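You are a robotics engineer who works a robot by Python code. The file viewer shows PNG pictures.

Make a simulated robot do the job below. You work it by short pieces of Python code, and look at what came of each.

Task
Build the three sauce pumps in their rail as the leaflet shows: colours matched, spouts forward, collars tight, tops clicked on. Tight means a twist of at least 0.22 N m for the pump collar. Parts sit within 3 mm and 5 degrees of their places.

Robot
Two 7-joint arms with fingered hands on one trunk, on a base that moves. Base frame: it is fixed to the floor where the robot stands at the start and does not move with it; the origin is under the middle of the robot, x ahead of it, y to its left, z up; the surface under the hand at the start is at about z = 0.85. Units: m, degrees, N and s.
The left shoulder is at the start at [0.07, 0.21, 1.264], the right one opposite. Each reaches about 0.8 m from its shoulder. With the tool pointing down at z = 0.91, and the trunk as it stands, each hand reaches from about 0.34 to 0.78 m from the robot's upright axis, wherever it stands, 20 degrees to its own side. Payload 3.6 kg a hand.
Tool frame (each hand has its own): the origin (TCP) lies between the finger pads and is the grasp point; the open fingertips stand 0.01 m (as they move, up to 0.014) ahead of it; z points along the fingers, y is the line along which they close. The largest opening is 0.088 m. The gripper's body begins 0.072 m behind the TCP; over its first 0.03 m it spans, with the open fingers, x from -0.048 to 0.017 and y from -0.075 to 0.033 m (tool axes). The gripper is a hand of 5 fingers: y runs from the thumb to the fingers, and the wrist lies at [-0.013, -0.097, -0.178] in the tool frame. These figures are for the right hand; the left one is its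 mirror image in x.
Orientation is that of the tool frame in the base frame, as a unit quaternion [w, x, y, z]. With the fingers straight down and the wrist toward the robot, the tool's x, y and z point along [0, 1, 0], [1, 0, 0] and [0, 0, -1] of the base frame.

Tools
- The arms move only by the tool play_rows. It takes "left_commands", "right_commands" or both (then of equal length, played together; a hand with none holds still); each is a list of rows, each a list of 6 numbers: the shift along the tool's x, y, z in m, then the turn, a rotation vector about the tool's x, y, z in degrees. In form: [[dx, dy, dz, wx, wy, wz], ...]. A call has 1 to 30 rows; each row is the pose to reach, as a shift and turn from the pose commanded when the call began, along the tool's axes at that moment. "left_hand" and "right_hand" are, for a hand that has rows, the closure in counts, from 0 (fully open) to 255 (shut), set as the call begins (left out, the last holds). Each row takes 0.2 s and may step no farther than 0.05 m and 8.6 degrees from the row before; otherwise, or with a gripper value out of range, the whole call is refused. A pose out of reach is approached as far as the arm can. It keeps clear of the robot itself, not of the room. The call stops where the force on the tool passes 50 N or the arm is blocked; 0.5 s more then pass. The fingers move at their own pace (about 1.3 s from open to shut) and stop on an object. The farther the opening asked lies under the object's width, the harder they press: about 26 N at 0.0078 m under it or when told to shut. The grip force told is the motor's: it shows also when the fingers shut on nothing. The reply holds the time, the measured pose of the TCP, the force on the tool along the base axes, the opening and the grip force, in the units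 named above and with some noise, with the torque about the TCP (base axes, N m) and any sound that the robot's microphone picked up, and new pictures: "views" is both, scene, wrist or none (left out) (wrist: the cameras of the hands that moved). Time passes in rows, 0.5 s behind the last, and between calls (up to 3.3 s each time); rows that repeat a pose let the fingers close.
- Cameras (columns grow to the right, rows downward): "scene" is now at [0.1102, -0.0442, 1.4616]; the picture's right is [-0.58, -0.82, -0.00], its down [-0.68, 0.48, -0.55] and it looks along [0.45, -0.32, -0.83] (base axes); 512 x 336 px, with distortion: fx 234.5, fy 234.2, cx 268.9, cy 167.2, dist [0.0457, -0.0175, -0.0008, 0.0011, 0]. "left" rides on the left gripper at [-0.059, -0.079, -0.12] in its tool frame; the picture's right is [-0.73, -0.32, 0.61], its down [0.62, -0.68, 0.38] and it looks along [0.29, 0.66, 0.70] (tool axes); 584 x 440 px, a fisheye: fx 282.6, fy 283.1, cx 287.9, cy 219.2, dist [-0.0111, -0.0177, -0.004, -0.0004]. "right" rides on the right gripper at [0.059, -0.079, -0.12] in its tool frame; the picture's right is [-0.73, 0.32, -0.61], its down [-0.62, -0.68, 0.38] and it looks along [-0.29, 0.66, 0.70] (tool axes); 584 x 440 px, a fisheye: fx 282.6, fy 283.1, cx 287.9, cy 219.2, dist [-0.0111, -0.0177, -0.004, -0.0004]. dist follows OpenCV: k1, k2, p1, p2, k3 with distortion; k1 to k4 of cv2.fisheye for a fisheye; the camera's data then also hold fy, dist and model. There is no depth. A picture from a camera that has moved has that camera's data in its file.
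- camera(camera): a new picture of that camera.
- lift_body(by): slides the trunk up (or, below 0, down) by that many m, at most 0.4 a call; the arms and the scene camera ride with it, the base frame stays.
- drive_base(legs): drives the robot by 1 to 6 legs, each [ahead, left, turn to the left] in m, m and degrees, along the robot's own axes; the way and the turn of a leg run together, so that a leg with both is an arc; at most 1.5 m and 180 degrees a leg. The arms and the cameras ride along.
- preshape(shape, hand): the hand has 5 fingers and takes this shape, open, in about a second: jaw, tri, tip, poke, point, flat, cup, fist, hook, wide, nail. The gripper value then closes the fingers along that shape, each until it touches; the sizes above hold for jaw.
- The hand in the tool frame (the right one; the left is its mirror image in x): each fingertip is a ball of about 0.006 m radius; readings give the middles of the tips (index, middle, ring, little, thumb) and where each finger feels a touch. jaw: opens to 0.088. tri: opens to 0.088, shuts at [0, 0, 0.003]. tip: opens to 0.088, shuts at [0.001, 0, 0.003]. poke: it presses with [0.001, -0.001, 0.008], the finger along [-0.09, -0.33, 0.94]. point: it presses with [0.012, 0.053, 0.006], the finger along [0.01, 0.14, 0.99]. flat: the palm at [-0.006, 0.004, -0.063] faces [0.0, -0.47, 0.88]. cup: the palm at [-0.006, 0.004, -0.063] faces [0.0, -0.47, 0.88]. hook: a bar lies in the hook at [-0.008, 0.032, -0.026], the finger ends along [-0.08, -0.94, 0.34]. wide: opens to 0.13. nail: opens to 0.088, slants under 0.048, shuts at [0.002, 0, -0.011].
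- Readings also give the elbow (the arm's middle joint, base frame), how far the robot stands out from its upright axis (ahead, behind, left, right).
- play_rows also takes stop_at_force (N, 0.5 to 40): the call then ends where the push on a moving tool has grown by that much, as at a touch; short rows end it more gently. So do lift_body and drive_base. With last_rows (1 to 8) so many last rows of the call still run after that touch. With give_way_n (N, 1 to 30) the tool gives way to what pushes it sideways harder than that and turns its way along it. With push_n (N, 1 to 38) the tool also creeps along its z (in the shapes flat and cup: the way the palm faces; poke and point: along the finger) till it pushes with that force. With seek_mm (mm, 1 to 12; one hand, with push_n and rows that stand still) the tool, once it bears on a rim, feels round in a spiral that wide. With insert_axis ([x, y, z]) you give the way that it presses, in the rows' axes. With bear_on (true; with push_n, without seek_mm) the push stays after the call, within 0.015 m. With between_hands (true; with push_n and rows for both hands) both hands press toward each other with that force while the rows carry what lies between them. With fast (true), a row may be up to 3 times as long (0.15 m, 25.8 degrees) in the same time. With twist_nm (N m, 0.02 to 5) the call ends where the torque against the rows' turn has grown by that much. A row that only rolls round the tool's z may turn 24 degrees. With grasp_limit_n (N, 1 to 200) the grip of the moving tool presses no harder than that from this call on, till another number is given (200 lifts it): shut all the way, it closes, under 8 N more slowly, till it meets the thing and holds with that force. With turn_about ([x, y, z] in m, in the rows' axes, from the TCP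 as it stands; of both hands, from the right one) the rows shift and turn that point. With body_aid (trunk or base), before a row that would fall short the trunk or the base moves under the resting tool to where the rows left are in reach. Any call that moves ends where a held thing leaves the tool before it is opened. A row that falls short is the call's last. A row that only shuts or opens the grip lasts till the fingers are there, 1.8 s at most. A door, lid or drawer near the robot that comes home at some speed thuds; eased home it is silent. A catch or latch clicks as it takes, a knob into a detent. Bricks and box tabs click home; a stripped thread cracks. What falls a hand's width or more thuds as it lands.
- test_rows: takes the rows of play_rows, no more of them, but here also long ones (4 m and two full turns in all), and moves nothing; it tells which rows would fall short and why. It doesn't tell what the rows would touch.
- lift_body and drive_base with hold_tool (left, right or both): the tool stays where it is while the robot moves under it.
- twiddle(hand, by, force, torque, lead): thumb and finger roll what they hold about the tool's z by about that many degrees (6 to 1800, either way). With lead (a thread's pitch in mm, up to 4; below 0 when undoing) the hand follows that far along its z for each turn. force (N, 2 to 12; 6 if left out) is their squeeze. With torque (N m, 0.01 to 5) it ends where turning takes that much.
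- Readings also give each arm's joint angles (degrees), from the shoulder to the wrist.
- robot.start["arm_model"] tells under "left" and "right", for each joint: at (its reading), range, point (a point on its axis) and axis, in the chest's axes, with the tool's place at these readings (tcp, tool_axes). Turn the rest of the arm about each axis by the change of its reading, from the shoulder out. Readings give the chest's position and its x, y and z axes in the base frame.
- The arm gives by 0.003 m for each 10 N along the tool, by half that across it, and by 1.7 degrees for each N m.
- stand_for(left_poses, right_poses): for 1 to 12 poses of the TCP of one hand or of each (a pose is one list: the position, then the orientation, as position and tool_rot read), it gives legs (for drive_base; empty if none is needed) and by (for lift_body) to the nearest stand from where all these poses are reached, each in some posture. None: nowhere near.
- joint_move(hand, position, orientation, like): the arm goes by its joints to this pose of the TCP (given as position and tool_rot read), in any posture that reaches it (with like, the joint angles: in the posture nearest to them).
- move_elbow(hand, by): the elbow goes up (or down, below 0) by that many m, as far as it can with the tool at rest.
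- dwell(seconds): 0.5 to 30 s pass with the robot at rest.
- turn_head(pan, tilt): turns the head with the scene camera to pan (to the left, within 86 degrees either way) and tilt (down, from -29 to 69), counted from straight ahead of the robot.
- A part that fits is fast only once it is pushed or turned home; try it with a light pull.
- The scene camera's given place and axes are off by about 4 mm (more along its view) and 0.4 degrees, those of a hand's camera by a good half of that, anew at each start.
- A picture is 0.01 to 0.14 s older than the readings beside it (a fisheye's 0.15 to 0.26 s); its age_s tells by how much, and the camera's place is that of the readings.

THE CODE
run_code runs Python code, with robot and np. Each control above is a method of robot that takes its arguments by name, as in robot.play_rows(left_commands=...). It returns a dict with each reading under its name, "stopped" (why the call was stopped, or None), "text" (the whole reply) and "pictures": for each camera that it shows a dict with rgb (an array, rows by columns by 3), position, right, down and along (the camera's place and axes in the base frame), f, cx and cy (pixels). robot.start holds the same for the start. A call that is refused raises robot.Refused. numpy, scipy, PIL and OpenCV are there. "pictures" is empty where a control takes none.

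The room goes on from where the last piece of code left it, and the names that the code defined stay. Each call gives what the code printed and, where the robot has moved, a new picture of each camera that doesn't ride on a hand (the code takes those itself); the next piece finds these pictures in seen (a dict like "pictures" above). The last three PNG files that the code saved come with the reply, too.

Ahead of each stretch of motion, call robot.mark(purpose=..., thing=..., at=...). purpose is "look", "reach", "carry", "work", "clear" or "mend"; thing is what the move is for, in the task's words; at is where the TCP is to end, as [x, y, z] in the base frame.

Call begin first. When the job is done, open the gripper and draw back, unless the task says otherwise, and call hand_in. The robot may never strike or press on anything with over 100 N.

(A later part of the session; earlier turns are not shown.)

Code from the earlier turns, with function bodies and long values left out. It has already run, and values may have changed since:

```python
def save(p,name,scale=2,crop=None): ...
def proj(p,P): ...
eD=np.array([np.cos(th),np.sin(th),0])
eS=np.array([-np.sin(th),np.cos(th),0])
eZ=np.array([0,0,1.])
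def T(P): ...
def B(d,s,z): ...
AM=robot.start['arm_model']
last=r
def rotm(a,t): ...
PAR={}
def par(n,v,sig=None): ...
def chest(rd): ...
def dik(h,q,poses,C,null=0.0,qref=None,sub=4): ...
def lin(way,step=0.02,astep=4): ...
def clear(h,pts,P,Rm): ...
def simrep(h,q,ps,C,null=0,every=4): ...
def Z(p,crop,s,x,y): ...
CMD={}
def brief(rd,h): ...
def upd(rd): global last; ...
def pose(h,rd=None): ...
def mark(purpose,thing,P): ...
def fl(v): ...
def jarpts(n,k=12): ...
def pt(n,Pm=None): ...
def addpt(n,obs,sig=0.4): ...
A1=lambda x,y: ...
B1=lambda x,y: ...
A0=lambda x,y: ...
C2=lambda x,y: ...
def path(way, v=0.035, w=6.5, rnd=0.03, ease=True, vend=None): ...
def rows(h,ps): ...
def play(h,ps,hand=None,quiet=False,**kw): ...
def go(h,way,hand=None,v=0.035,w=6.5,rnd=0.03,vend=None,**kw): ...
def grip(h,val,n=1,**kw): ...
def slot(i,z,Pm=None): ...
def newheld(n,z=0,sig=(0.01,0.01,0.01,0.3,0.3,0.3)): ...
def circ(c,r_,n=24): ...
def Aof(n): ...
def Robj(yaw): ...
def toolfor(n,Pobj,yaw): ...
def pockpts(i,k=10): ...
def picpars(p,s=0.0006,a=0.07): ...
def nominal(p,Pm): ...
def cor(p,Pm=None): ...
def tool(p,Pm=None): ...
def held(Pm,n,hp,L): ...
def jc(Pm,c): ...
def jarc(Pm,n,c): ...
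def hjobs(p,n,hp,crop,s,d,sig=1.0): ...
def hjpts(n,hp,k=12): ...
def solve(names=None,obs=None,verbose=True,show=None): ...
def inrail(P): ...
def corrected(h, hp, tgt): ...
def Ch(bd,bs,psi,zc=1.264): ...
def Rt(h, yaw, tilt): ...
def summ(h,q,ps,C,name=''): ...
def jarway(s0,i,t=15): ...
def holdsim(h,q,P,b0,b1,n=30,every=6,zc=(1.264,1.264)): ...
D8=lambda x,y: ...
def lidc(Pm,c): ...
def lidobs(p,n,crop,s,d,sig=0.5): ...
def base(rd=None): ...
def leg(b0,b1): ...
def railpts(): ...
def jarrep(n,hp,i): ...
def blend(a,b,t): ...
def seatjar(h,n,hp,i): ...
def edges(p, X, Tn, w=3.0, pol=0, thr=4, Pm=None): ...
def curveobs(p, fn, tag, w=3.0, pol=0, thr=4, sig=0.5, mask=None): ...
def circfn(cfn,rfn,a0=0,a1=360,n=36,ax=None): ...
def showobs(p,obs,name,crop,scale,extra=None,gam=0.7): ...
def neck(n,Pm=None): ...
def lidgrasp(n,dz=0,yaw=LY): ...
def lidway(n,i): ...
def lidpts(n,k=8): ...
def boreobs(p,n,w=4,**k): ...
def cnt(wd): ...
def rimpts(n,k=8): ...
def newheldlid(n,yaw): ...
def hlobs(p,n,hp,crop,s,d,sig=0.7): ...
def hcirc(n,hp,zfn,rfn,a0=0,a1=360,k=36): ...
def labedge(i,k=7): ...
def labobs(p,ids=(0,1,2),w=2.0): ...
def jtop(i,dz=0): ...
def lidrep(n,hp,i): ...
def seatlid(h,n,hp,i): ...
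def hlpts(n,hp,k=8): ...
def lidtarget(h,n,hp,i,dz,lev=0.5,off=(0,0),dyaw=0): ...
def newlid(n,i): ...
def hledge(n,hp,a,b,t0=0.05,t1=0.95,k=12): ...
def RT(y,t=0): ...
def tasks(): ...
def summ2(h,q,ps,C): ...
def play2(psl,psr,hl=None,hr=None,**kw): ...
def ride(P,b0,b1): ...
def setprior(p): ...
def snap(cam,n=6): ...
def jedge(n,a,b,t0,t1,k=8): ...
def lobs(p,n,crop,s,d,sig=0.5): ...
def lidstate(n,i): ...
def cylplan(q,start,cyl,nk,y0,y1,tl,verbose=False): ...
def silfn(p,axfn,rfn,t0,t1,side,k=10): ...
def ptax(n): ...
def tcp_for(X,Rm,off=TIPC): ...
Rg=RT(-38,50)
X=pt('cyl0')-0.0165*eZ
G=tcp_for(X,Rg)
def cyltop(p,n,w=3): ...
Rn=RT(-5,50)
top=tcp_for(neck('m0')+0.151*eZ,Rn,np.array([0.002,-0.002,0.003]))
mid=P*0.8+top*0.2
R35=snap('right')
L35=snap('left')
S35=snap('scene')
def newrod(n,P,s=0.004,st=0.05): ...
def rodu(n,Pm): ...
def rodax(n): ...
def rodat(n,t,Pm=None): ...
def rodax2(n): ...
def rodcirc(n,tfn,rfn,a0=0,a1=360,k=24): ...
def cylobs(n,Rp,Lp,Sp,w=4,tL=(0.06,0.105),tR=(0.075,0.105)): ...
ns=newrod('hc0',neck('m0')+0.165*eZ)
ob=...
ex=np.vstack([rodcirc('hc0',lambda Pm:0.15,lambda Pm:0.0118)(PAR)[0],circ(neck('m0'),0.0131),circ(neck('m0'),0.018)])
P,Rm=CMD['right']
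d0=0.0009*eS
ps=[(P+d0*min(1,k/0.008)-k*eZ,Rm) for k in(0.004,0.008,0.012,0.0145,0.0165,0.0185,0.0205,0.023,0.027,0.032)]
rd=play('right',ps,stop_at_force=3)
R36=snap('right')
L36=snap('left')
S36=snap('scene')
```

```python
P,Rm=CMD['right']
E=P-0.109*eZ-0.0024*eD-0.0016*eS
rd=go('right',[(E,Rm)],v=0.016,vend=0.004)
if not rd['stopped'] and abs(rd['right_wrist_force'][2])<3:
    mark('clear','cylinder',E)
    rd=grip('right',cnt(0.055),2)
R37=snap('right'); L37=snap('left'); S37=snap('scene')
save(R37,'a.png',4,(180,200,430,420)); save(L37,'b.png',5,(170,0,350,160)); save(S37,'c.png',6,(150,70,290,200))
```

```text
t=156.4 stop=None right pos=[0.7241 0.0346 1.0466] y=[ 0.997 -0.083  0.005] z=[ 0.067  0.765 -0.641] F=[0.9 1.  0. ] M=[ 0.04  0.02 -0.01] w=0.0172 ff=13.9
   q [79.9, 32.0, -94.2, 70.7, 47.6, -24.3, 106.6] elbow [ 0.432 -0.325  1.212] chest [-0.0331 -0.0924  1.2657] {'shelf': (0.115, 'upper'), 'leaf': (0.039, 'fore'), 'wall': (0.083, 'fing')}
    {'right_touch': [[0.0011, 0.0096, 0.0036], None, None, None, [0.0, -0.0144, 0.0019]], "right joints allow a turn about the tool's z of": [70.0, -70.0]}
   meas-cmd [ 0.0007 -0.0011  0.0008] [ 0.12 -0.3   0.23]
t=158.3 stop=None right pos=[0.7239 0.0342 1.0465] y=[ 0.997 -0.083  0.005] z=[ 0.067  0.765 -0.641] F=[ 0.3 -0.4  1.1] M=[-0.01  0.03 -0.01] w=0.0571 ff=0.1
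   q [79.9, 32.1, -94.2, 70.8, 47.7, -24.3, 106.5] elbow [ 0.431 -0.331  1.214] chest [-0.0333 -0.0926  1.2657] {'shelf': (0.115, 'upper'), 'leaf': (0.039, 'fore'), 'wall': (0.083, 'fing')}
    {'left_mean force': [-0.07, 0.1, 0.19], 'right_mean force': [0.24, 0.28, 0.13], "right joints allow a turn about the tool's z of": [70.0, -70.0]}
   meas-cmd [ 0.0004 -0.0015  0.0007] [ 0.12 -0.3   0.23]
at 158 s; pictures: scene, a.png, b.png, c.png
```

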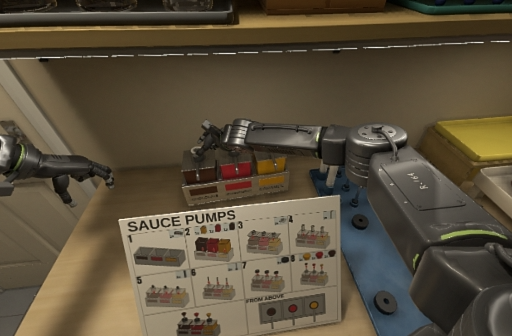

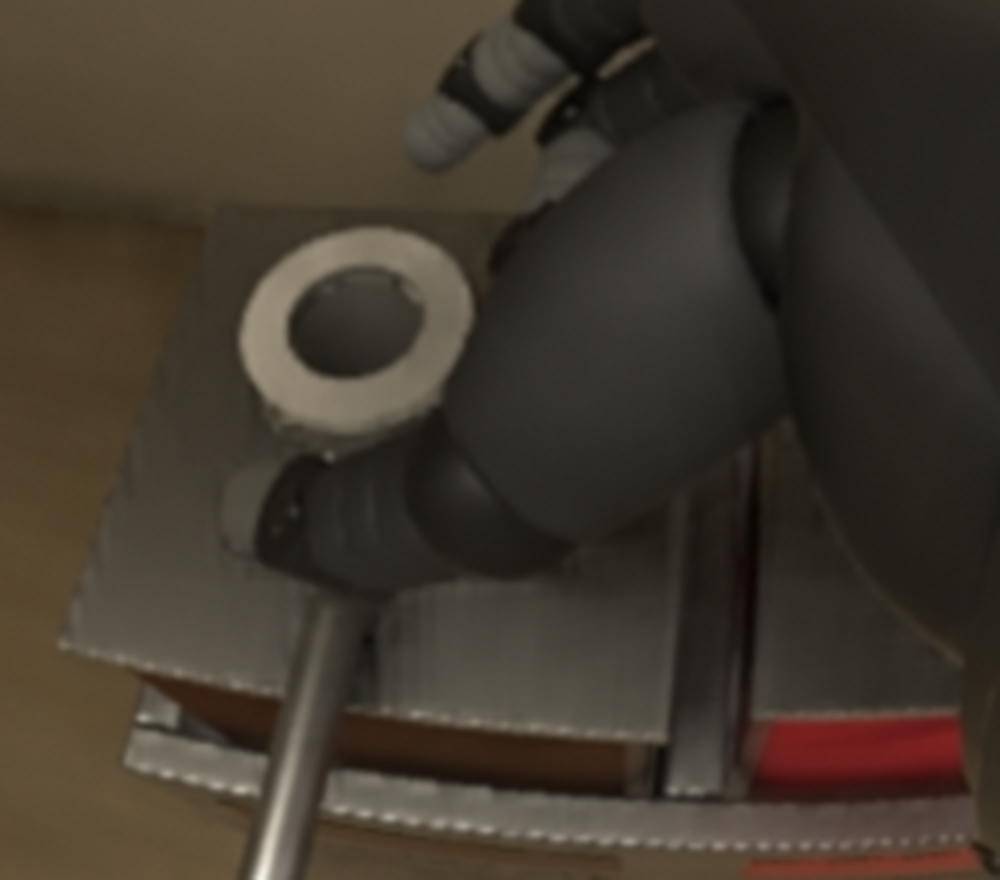

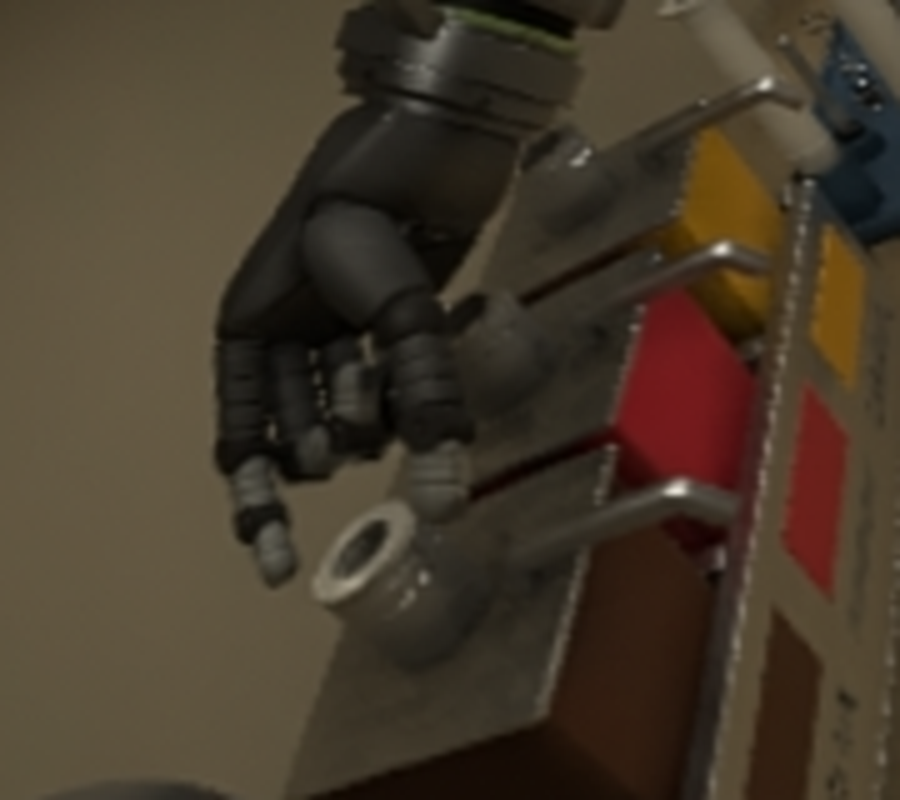

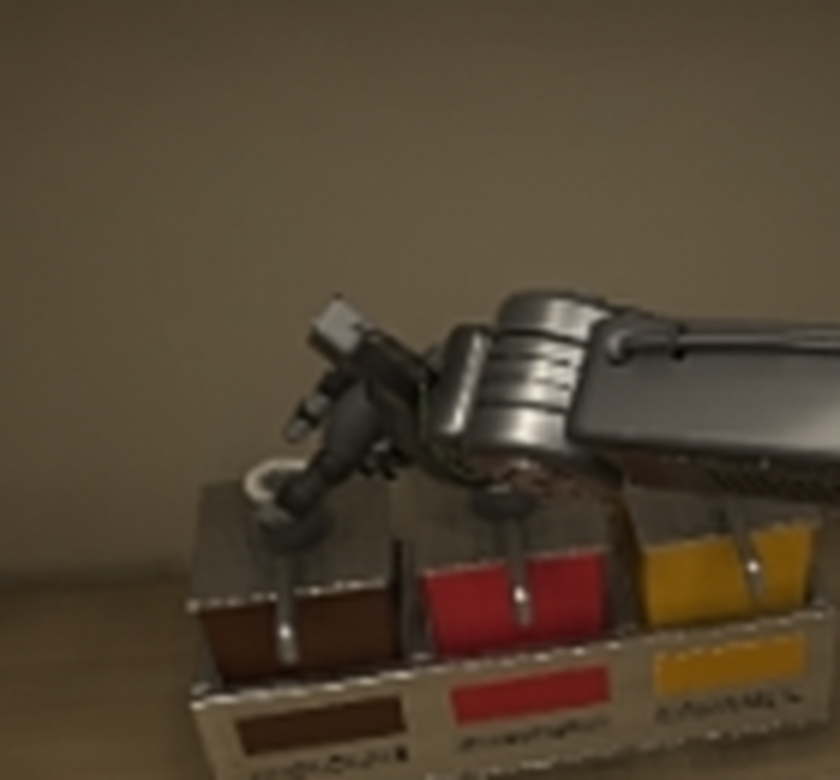

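```python
def reach_cyl(n,y0=-38):
    global X,G,Rg
    P,Rm=CMD['right']; Rg=RT(y0,50); X=pt(n)-0.0155*eZ; G=tcp_for(X,Rg,np.array([0,-0.001,0.0037]))+B(0.0006,0.0008,0.0012)
    pre=G-0.03*Rg[:,2]+0.008*eZ; up=P+0.035*eZ+0.12*(G-P)*[1,1,0]; m=pre.copy(); m[2]=1.065; m=m+0.12*(P-m)*[1,1,0]
    ps=path([(P,Rm),(up,Rm),(m,Rg),(pre,Rg),(G,Rg)],v=0.035,w=6.5,rnd=0.02,vend=0.004)
    return ps
ps=reach_cyl('cyl1'); q=simrep('right',np.array(last['right_joint angles']),ps,chest(last),every=2)
```

```text
[0.722 0.023 1.055] [ 81.  34. -95.  73.  50. -24. 105.] 0.0 [ 0.43 -0.34  1.22] {'shelf': (0.111, 'fore'), 'leaf': (0.044, 'fore'), 'wall': (0.086, 'fing')}
[ 0.715 -0.029  1.08 ] [ 84.  44. -95.  83.  51. -27. 105.] 0.0 [ 0.42 -0.39  1.24] {'shelf': (0.098, 'fore'), 'leaf': (0.061, 'fore'), 'wall': (0.094, 'fing')}
[ 0.704 -0.095  1.077] [ 80.  55. -92.  93.  42. -31. 114.] 0.0 [ 0.39 -0.44  1.23] {'shelf': (0.11, 'fore'), 'leaf': (0.057, 'fore'), 'wall': (0.108, 'fing')}
[ 0.693 -0.161  1.074] [ 78.  65. -90. 100.  36. -33. 120.] 0.0 [ 0.36 -0.48  1.23] {'shelf': (0.12, 'fore'), 'leaf': (0.056, 'fore'), 'wall': (0.122, 'fing')}
[ 0.682 -0.228  1.071] [ 75.  74. -89. 105.  32. -34. 125.] 0.0 [ 0.33 -0.51  1.24] {'shelf': (0.126, 'wrist'), 'leaf': (0.051, 'wrist'), 'wall': (0.138, 'fing')}
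[ 0.672 -0.294  1.068] [ 73.  82. -89. 108.  29. -33. 130.] 0.0 [ 0.29 -0.54  1.25] {'shelf': (0.129, 'wrist'), 'leaf': (0.056, 'wrist'), 'wall': (0.153, 'fing')}
[ 0.661 -0.358  1.059] [ 71.  89. -90. 108.  25. -30. 134.] 0.0 [ 0.26 -0.56  1.26] {'shelf': (0.14, 'wrist'), 'leaf': (0.08, 'wrist'), 'wall': (0.167, 'fing')}
[ 0.657 -0.399  1.018] [ 67.  90. -94. 101.  13. -21. 146.] 0.0 [ 0.25 -0.56  1.25] {'shelf': (0.178, 'fore'), 'leaf': (0.107, 'wrist'), 'wall': (0.172, 'fing')}
[ 0.668 -0.386  0.995] [ 66.  86. -95.  98.   5. -21. 154.] 0.0 [ 0.27 -0.55  1.24] {'shelf': (0.186, 'fore'), 'leaf': (0.099, 'wrist'), 'wall': (0.161, 'fing')}
at 158 s; pictures: none, as the robot has not moved
```

```python
def check_cyl(n,others=()):
    p=snap('right'); 
    for w in(5,3):
        ob=cyltop(p,n,w)+[curveobs(p,circfn(lambda Pm:pt(n,Pm),lambda Pm:Pm['cyl.rf'],-100,100,16),n+'out',w=w,pol=1)]
        for o in others: ob+=cyltop(p,o)
        solve(picpars(p),ob,verbose=w==3)
    P,Rm=tool(p); miss=X-P-Rm@np.array([0,-0.001,0.0037]); print('miss',T(miss).round(4),'along y',(miss@Rm[:,1]).round(4),'across',(miss@np.cross(Rm[:,1],eZ)).round(4))
    showobs(p,ob,'a.png',(160,120,380,380),4); return p,miss,Rm
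mark('reach','cylinder',G)
rd=play('right',ps)
R38,miss,Rm=check_cyl('cyl1',['cyl2'])
if abs(miss@np.cross(Rm[:,1],eZ))<0.0015 and abs(miss@Rm[:,1])<0.003:
    rd=grip('right',255,5,grasp_limit_n=14); print(rd['right_fingertips'])
    R39=snap('right'); save(R39,'b.png',4,(160,120,380,380))
```

```text
t=162.9 stop=None right pos=[ 0.6686 -0.3866  0.9922] y=[ 0.789 -0.614  0.002] z=[ 0.473  0.606 -0.64 ] F=[-0.5 -0.6 -0.7] M=[ 0.    0.02 -0.04] w=0.0571 ff=0.1
   q [61.6, 85.8, -90.6, 98.5, 5.4, -21.7, 153.2] elbow [ 0.268 -0.554  1.24 ] chest [-0.034  -0.0941  1.2642] {'shelf': (0.188, 'fore'), 'leaf': (0.099, 'wrist'), 'wall': (0.16, 'fing')}
    {"right joints allow a turn about the tool's z of": [130.0, 0.0]}
   meas-cmd [ 0.0004 -0.0008 -0.0027] [ 0.13 -0.23  0.13]
R_87:cyl1in=0.47 R_87:cyl1out=0.21 R_87:cyl2in=0.24

miss [-0.0016  0.0011  0.0008] along y -0.002 across 0.0001
t=165.7 stop=None right pos=[ 0.6689 -0.386   0.9923] y=[ 0.789 -0.614 -0.004] z=[ 0.469  0.607 -0.642] F=[ 0.6 -1.4  0. ] M=[ 0.01 -0.02  0.02] w=0.0157 ff=13.9
   q [61.9, 85.7, -90.6, 98.5, 6.6, -21.7, 152.2] elbow [ 0.268 -0.554  1.24 ] chest [-0.034  -0.0941  1.2643] {'shelf': (0.187, 'fore'), 'leaf': (0.098, 'wrist'), 'wall': (0.16, 'fing')}
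    {'left_mean force': [0.08, -0.13, 0.05], 'right_mean force': [0.02, -0.05, 0.28], 'right_touch': [[-0.001, 0.0098, 0.0036], None, None, None, [-0.0005, -0.0138, 0.0012]], "right joints allow a turn about the tool's z of": [130.0, 0.0]}
   meas-cmd [ 0.0007 -0.0002 -0.0026] [0.18 0.13 0.12]
[[-0.0002, 0.0114, 0.0018], [-0.0067, -0.0028, -0.0479], [-0.0213, -0.0056, -0.053], [-0.0307, -0.006, -0.0586], [0.0013, -0.0172, 0.0028]]
at 166 s; pictures: scene, a.png, b.png
```

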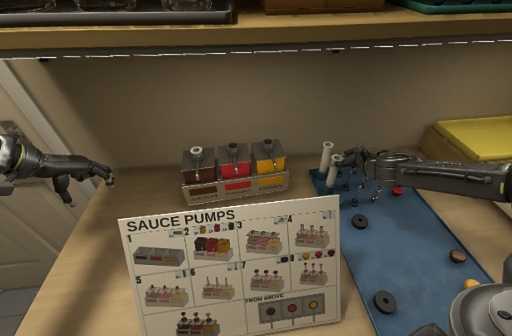

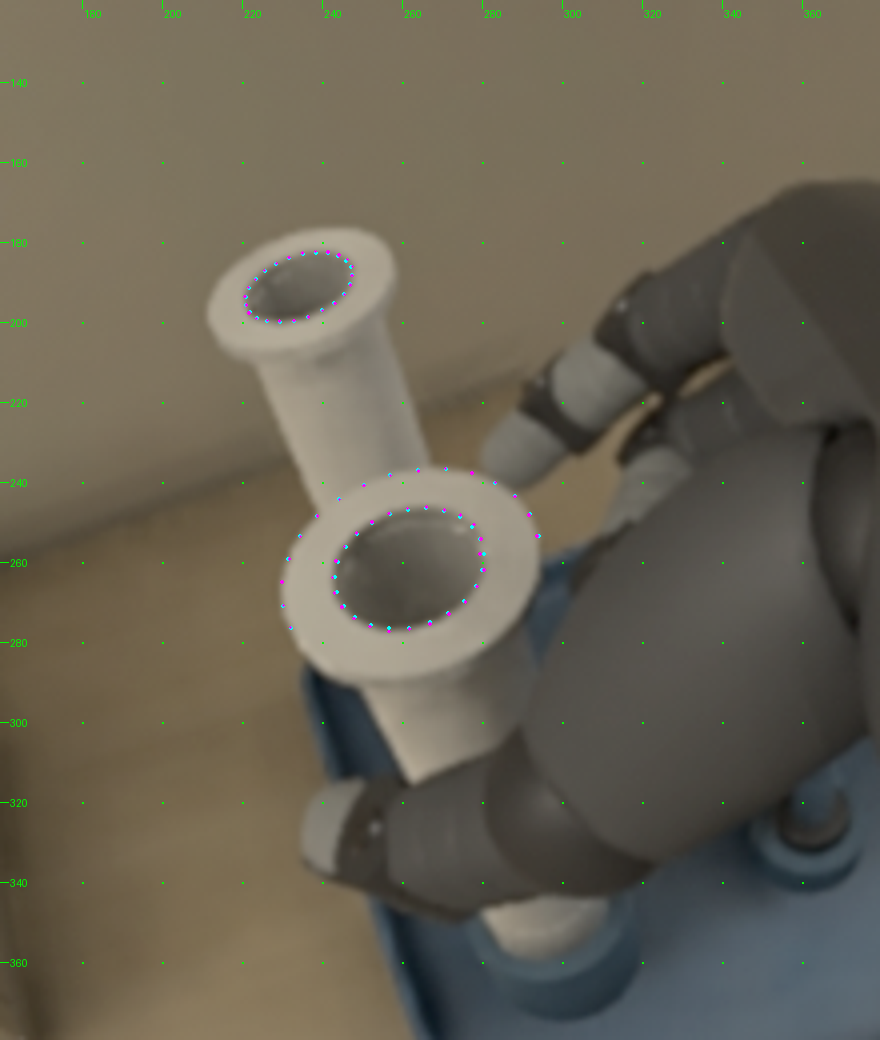

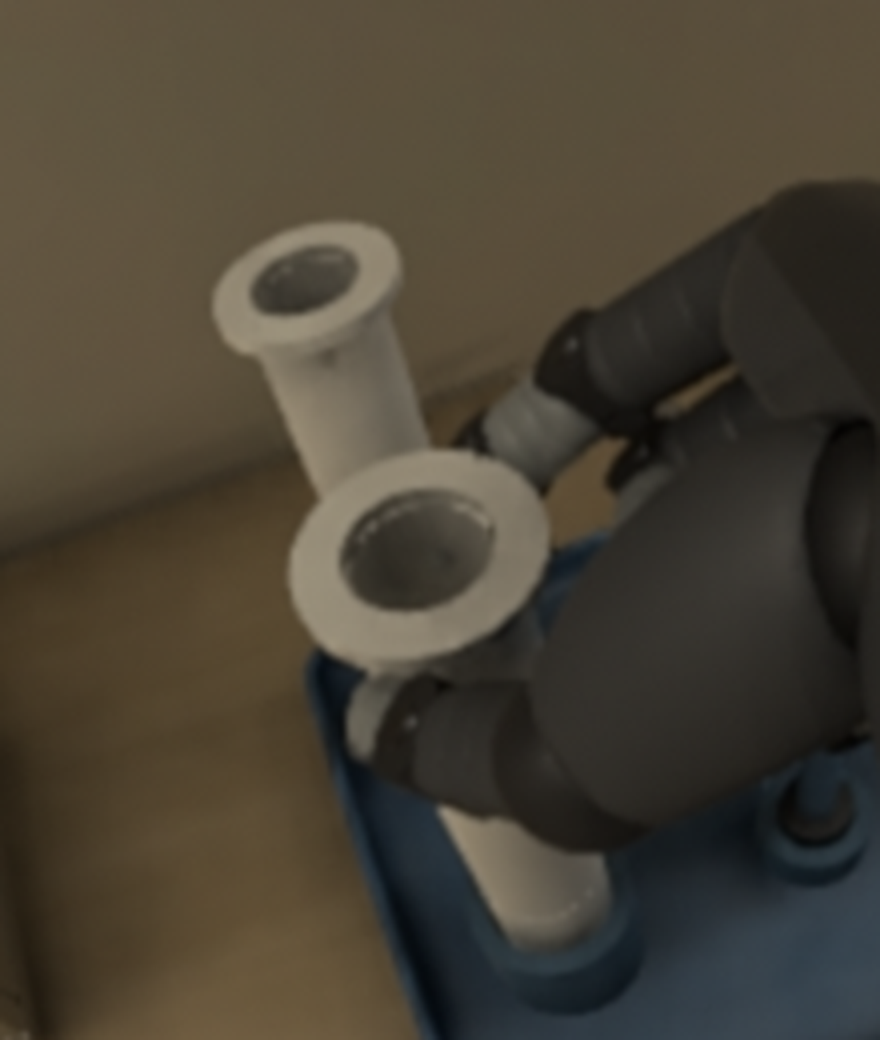

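```python
def carry_cyl(nk,y1,midz=1.178):
    P,Rm=CMD['right']; Rn=RT(y1,50)
    top=tcp_for(neck(nk)+0.149*eZ,Rn,np.array([0.0,-0.002,0.003]))+B(0,0.001,0)
    mid=P*0.85+top*0.15; mid[2]=midz
    ps=path([(P,Rm),(P+0.045*eZ,Rm)],v=0.012,w=6,vend=0.012)
    ps+=path([(P+0.045*eZ,Rm),(P+0.11*eZ,Rm),(mid,rotm(eZ,np.radians(6))@Rm),(top,Rn)],v=0.03,w=6,rnd=0.03,vend=0.005)
    return ps
def minclear(h,ps):
    o=dik(h,np.array(last[h+'_joint angles']),ps,chest(last)); cl=[clear(h,x[2],*p) for x,p in zip(o,ps)]
    lo,hi=np.array(AM[h]['range']).T; Q=np.array([x[0] for x in o])
    return min(min(v[0] for v in c.values()) for c in cl),max(x[1] for x in o),np.minimum(Q-lo,hi-Q).min()
ps=carry_cyl('m1',-12); q=simrep('right',np.array(last['right_joint angles']),ps,chest(last),every=2)
mc=minclear('right',ps); print(mc)
def meas_cyl(n,i,Rp,Lp,Sp,tL=(0.06,0.105)):
    ns=newrod(n,tool(Rp)[0]+tool(Rp)[1]@np.array([0,-0.002,0.003])+0.015*eZ)
    oth=[k for k in range(3) if k>i]
    for it,w in enumerate((6,3,2)):
        ob=cylobs(n,Rp,Lp,Sp,w,tL=tL)+labobs(Lp)+labobs(Sp)+[boreobs(Lp,'m%d'%k,w=2.5) for k in [i]+oth]+[boreobs(Sp,'m%d'%k,w=1.5) for k in oth]
        ob+=[curveobs(Rp,circfn(lambda Pm:neck('m%d'%i,Pm),lambda Pm:Pm['lid.ri'],120,240,12),'bore',w=2.5,pol=-1)]
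        solve(ns+picpars(Rp)+picpars(Lp)+picpars(Sp),ob,verbose=it==2)
    N=neck('m%d'%i); ex=np.vstack([rodcirc(n,lambda Pm:0.15,lambda Pm:0.0118)(PAR)[0],circ(N,0.0131),circ(N,0.018)])
    def box(p,m): uv=proj(cor(p),np.vstack([ex,pt(n)+0.0*eZ if p is not Lp else rodat(n,0.07)])); a=np.maximum(uv.min(0)-m,0); b=uv.max(0)+m; return tuple(int(x) for x in(*a,*b))
    showobs(Rp,ob,'a.png',box(Rp,40),4,ex); showobs(Lp,ob,'b.png',box(Lp,20),8,ex); showobs(Sp,ob,'c.png',box(Sp,12),10,ex)
    print('top',T(pt(n)-N),'bottom',T(rodat(n,0.15)-N))
PAR['cyl.ro']=0.0126; PAR['cyl.rl']=0.0124
if mc[0]>0.005 and mc[1]<0.002 and mc[2]>5:
    mark('carry','cylinder',neck('m1')+0.015*eZ)
    rd=play('right',ps); R40=snap('right'); L40=snap('left'); S40=snap('scene')
    meas_cyl('hc1',1,R40,L40,S40)
```

```text
[ 0.668 -0.386  1.   ] [ 63.  86. -91.  99.   8. -22. 150.] 0.0 [ 0.27 -0.55  1.24] {'shelf': (0.185, 'fore'), 'leaf': (0.099, 'wrist'), 'wall': (0.161, 'fing')}
[ 0.668 -0.386  1.019] [ 65.  88. -90. 101.  16. -23. 143.] 0.0 [ 0.26 -0.56  1.25] {'shelf': (0.174, 'fore'), 'leaf': (0.099, 'wrist'), 'wall': (0.161, 'fing')}
[ 0.668 -0.386  1.04 ] [ 67.  89. -89. 102.  24. -24. 135.] 0.0 [ 0.26 -0.56  1.25] {'shelf': (0.158, 'wrist'), 'leaf': (0.102, 'wrist'), 'wall': (0.161, 'fing')}
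[ 0.668 -0.386  1.079] [ 71.  91. -86. 105.  37. -27. 123.] 0.0 [ 0.25 -0.56  1.26] {'shelf': (0.119, 'wrist'), 'leaf': (0.113, 'wrist'), 'wall': (0.161, 'fing')}
[ 0.672 -0.368  1.133] [ 75.  91. -80. 106.  51. -34. 108.] 0.0 [ 0.25 -0.56  1.26] {'shelf': (0.065, 'wrist'), 'leaf': (0.134, 'wrist'), 'wall': (0.155, 'fing')}
[ 0.68  -0.331  1.175] [ 79.  87. -76. 106.  60. -40. 100.] 0.0 [ 0.27 -0.55  1.26] {'shelf': (0.021, 'wrist'), 'leaf': (0.154, 'wrist'), 'wall': (0.144, 'fing')}
[ 0.692 -0.275  1.18 ] [ 80.  79. -75. 104.  59. -43. 100.] 0.0 [ 0.31 -0.53  1.26] {'shelf': (0.016, 'wrist'), 'leaf': (0.147, 'wrist'), 'wall': (0.129, 'fing')}
[ 0.705 -0.216  1.182] [ 81.  71. -75. 101.  58. -45.  99.] 0.0 [ 0.34 -0.5   1.25] {'shelf': (0.015, 'wrist'), 'leaf': (0.137, 'fore'), 'wall': (0.113, 'fing')}
[ 0.717 -0.158  1.184] [ 82.  62. -75.  95.  58. -45.  98.] 0.0 [ 0.37 -0.47  1.25] {'shelf': (0.013, 'wrist'), 'leaf': (0.124, 'fore'), 'wall': (0.098, 'fing')}
[ 0.73  -0.1    1.185] [ 84.  53. -76.  88.  59. -45.  94.] 0.0 [ 0.4  -0.43  1.25] {'shelf': (0.017, 'wrist'), 'leaf': (0.111, 'fore'), 'wall': (0.082, 'fing')}
[ 0.736 -0.07   1.186] [ 84.  48. -76.  83.  61. -44.  92.] 0.0 [ 0.41 -0.4   1.25] {'shelf': (0.021, 'wrist'), 'leaf': (0.104, 'fore'), 'wall': (0.075, 'fing')}
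(0.013, np.float64(6.699554956295789e-05), np.float64(21.68849314453891))
t=171.0 stop=None right pos=[ 0.7365 -0.0714  1.187 ] y=[ 0.978 -0.207 -0.003] z=[ 0.157  0.751 -0.641] F=[-0.3  0.2  0.2] M=[ 0.02 -0.   -0.01] w=0.0153 ff=13.7
   q [87.2, 48.2, -80.5, 84.2, 61.6, -42.4, 93.5] elbow [ 0.412 -0.409  1.258] chest [-0.0333 -0.0936  1.2636] {'shelf': (0.02, 'wrist'), 'leaf': (0.111, 'fore'), 'wall': (0.075, 'fing')}
    {'right_touch': [[0.0006, 0.0103, 0.0029], None, None, None, [0.0004, -0.0129, 0.0002]], "right joints allow a turn about the tool's z of": [80.0, -30.0]}
   meas-cmd [ 0.0001 -0.0011  0.0006] [0.14 0.16 0.03]
numpy/_core/fromnumeric.py:3860: RuntimeWarning: Mean of empty slice.
  return _methods._mean(a, axis=axis, dtype=dtype,
numpy/_core/_methods.py:144: RuntimeWarning: invalid value encountered in scalar divide
  ret = ret.dtype.type(ret / rcount)
R_89:fl=0.09 R_89:sil=0.24 R_89:low=0.51 L_90:sil=0.12 L_90:low=0.20 S_91:sil=0.44 S_91:low=0.64 R_89:sil=0.19 R_89:low=0.34 L_90:sil=nan L_90:low=0.10 S_91:sil=0.41 S_91:low=0.40 L_90:lab0=0.15 L_90:lab1=0.14 L_90:lab2=0.32 S_91:lab0=0.14 S_91:lab1=0.14 S_91:lab2=0.61 L_90:m1bore=0.32 L_90:m2bore=0.78 S_91:m2bore=0.22 R_89:bore=0.17
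hc1.d=0.7368(0.6); hc1.s=-0.0720(0.4); hc1.z=1.2002(0.7); hc1.td=-0.0455(5.6); hc1.ts=0.0225(2.7)
top [ 0.0018 -0.0033  0.1647] bottom [-0.005   0.      0.0149]
at 171 s; pictures: scene, a.png, b.png, c.png
```

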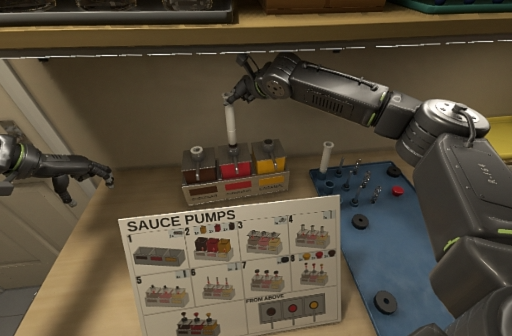

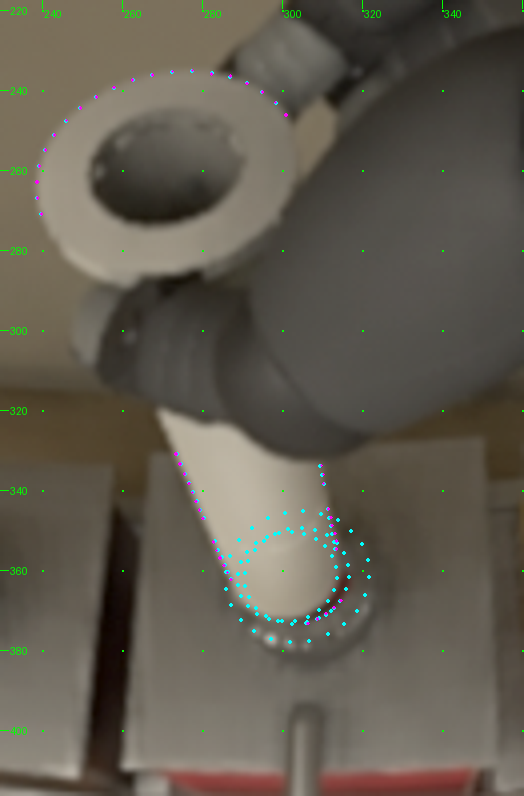

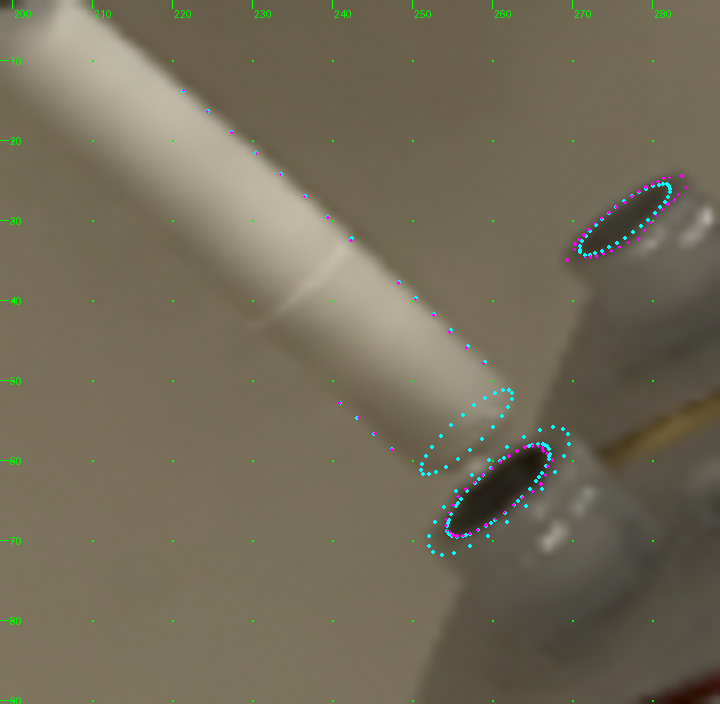

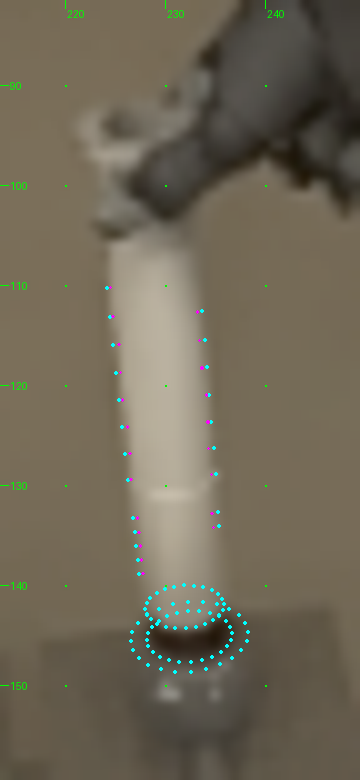

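```python
def align(n,t,tgt,lev=1.0,h='right'):
    # turn the rod n plumb (by the share lev) and bring its point t to tgt; relative to the present command
    u=rodu(n,PAR); ax=np.cross(u,-eZ); s_=np.linalg.norm(ax); R1=rotm(ax,lev*np.arcsin(s_)) if s_>1e-6 else np.eye(3)
    A_=rodat(n,t); P,Rm=CMD[h]; return (tgt+R1@(P-A_),R1@Rm)
tg=align('hc1',0.15,neck('m1')+0.007*eZ); P,Rm=CMD['right']; print(T(tg[0]-P))
ps=lin([(P,Rm),tg],0.003,1.0)
rd=play('right',ps); R41=snap('right'); L41=snap('left'); S41=snap('scene')
meas_cyl('hc1',1,R41,L41,S41)
```

```text
[-0.0012  0.003  -0.0078]
t=172.1 stop=None right pos=[ 0.7358 -0.069   1.1779] y=[ 0.977 -0.208  0.047] z=[ 0.188  0.737 -0.649] F=[-0.4  0.1 -0.4] M=[-0.01 -0.05 -0.01] w=0.0154 ff=14.5
   q [85.9, 48.5, -80.8, 86.1, 55.8, -41.6, 96.4] elbow [ 0.412 -0.411  1.252] chest [-0.0332 -0.0936  1.2636] {'shelf': (0.028, 'wrist'), 'leaf': (0.104, 'fore'), 'wall': (0.075, 'fing')}
    {'right_touch': [[-0.0004, 0.0104, 0.0025], None, None, None, [-0.0007, -0.0127, 0.0009]], "right joints allow a turn about the tool's z of": [80.0, -30.0]}
   meas-cmd [ 0.0005 -0.0018 -0.0007] [ 0.2   0.06 -0.03]
R_92:fl=0.13 R_92:sil=0.28 R_92:low=0.35 L_93:sil=0.15 L_93:low=0.21 S_94:sil=0.28 S_94:low=0.50 R_92:sil=0.20 R_92:low=0.27 L_93:sil=nan L_93:low=0.15 S_94:sil=0.58 S_94:low=0.55 L_93:lab0=0.23 L_93:lab1=0.12 L_93:lab2=0.35 S_94:lab0=0.14 S_94:lab1=0.14 S_94:lab2=0.60 L_93:m1bore=0.88 L_93:m2bore=0.69 S_94:m2bore=0.21 R_92:bore=0.27
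hc1.d=0.7339(0.6); hc1.s=-0.0696(0.3); hc1.z=1.1908(0.6); hc1.td=0.0134(5.6); hc1.ts=-0.0060(2.7)
top [-0.0011 -0.001   0.1554] bottom [ 0.0009 -0.0019  0.0054]
at 172 s; pictures: scene, a.png, b.png, c.png
```

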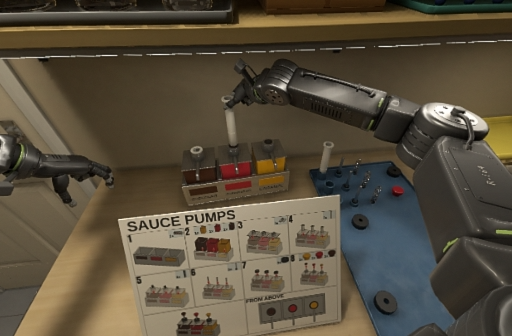

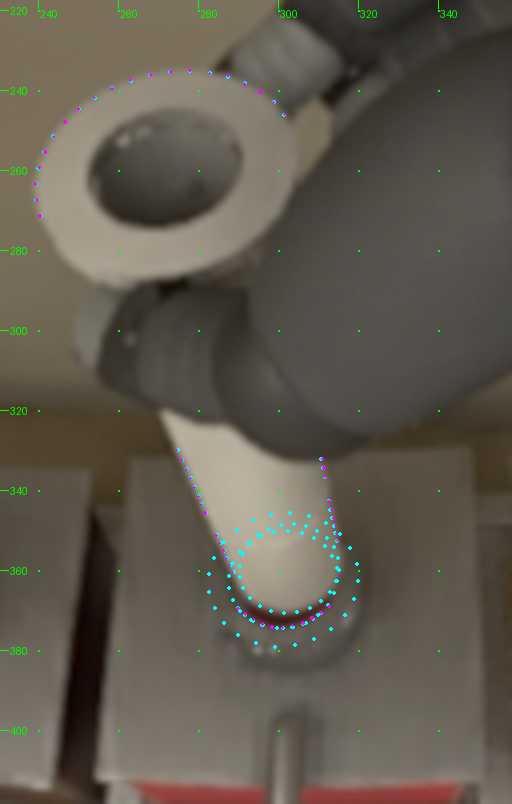

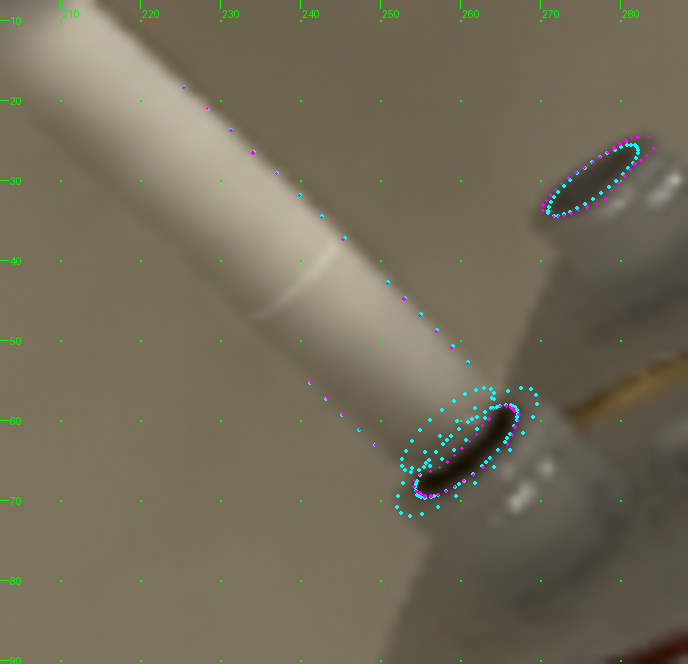

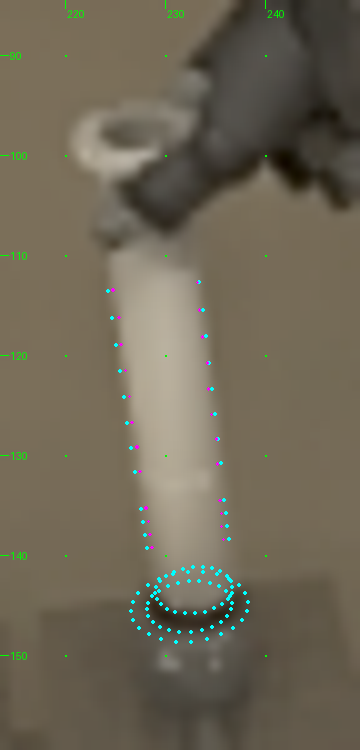

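```python
def insert_cyl(n,i,d0):
    P,Rm=CMD['right']; N=neck('m%d'%i); gap=(rodat(n,0.15)-N)[2]; off=(pt(n)-N)*[1,1,0]
    ks=[0.001]+list(np.arange(0.003,gap-0.002,0.003))+list(gap+np.array([-0.001,0.001,0.003,0.005,0.008,0.012,0.016]))
    ps=[(P+d0*min(1,0.6+k/0.0075)-k*eZ,Rm) for k in ks]
    rd=play('right',ps,stop_at_force=3)
    if rd['stopped'] or abs(rd['right_wrist_force'][2])>2.5: return False
    E=P-off-(pt(n)[2]-1.0605)*eZ
    rd=go('right',[(E,Rm)],v=0.016,vend=0.004)
    if rd['stopped'] or abs(rd['right_wrist_force'][2])>3 or rd['right_width']<0.008: return False
    return True
ok=insert_cyl('hc1',1,B(-0.0006,0.0011,0))
if ok:
    mark('clear','cylinder',CMD['right'][0]); rd=grip('right',cnt(0.055),2)
R42=snap('right'); L42=snap('left'); S42=snap('scene')
save(R42,'a.png',4,(180,200,430,420)); save(L42,'b.png',5,(170,0,350,160)); save(S42,'c.png',6,(150,70,290,200))
```

```text
t=174.3 stop=None right pos=[ 0.7338 -0.0666  1.1582] y=[ 0.977 -0.208  0.047] z=[ 0.188  0.737 -0.649] F=[ 0.6  0.6 -0.5] M=[-0.    0.01  0.01] w=0.0154 ff=14.0
   q [83.4, 48.2, -80.7, 86.1, 52.8, -40.0, 98.3] elbow [ 0.409 -0.409  1.242] chest [-0.0333 -0.0936  1.2636] {'shelf': (0.046, 'wrist'), 'leaf': (0.091, 'fore'), 'wall': (0.077, 'fing')}
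    {'right_touch': [[-0.0003, 0.0103, 0.0027], None, None, None, [-0.001, -0.0127, 0.0014]], "right joints allow a turn about the tool's z of": [80.0, -30.0]}
   meas-cmd [-0.0009 -0.0004  0.001 ] [ 0.2   0.06 -0.03]
t=176.6 stop=None right pos=[ 0.7357 -0.0679  1.0477] y=[ 0.977 -0.208  0.047] z=[ 0.188  0.737 -0.649] F=[-0.  -0.7 -1.1] M=[ 0.03 -0.01 -0.01] w=0.0154 ff=13.6
   q [70.7, 45.7, -80.7, 81.2, 38.6, -29.9, 105.9] elbow [ 0.406 -0.401  1.19 ] chest [-0.0332 -0.0936  1.264 ] {'shelf': (0.14, 'fore'), 'leaf': (0.026, 'fore'), 'wall': (0.075, 'fing')}
    {'right_touch': [[-0.0008, 0.0099, 0.0025], None, None, None, [-0.0011, -0.0138, 0.0009]], "right joints allow a turn about the tool's z of": [90.0, -90.0]}
   meas-cmd [-0.0006 -0.0017 -0.0006] [ 0.2   0.06 -0.03]
t=178.4 stop=None right pos=[ 0.7362 -0.0677  1.0479] y=[ 0.977 -0.208  0.047] z=[ 0.188  0.737 -0.649] F=[-0.6  0.1  0.8] M=[ 0.01  0.01 -0.01] w=0.0567 ff=0.1
   q [70.7, 45.6, -80.7, 81.0, 38.7, -29.9, 105.8] elbow [ 0.406 -0.4    1.19 ] chest [-0.0334 -0.0936  1.264 ] {'shelf': (0.14, 'fore'), 'leaf': (0.026, 'fore'), 'wall': (0.075, 'fing')}
    {'left_mean force': [0.08, 0.0, 0.02], 'right_mean force': [-0.13, 0.15, -0.3], "right joints allow a turn about the tool's z of": [90.0, -90.0]}
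   meas-cmd [-0.0002 -0.0015 -0.0004] [ 0.2   0.06 -0.03]
at 178 s; pictures: scene, a.png, b.png, c.png
```

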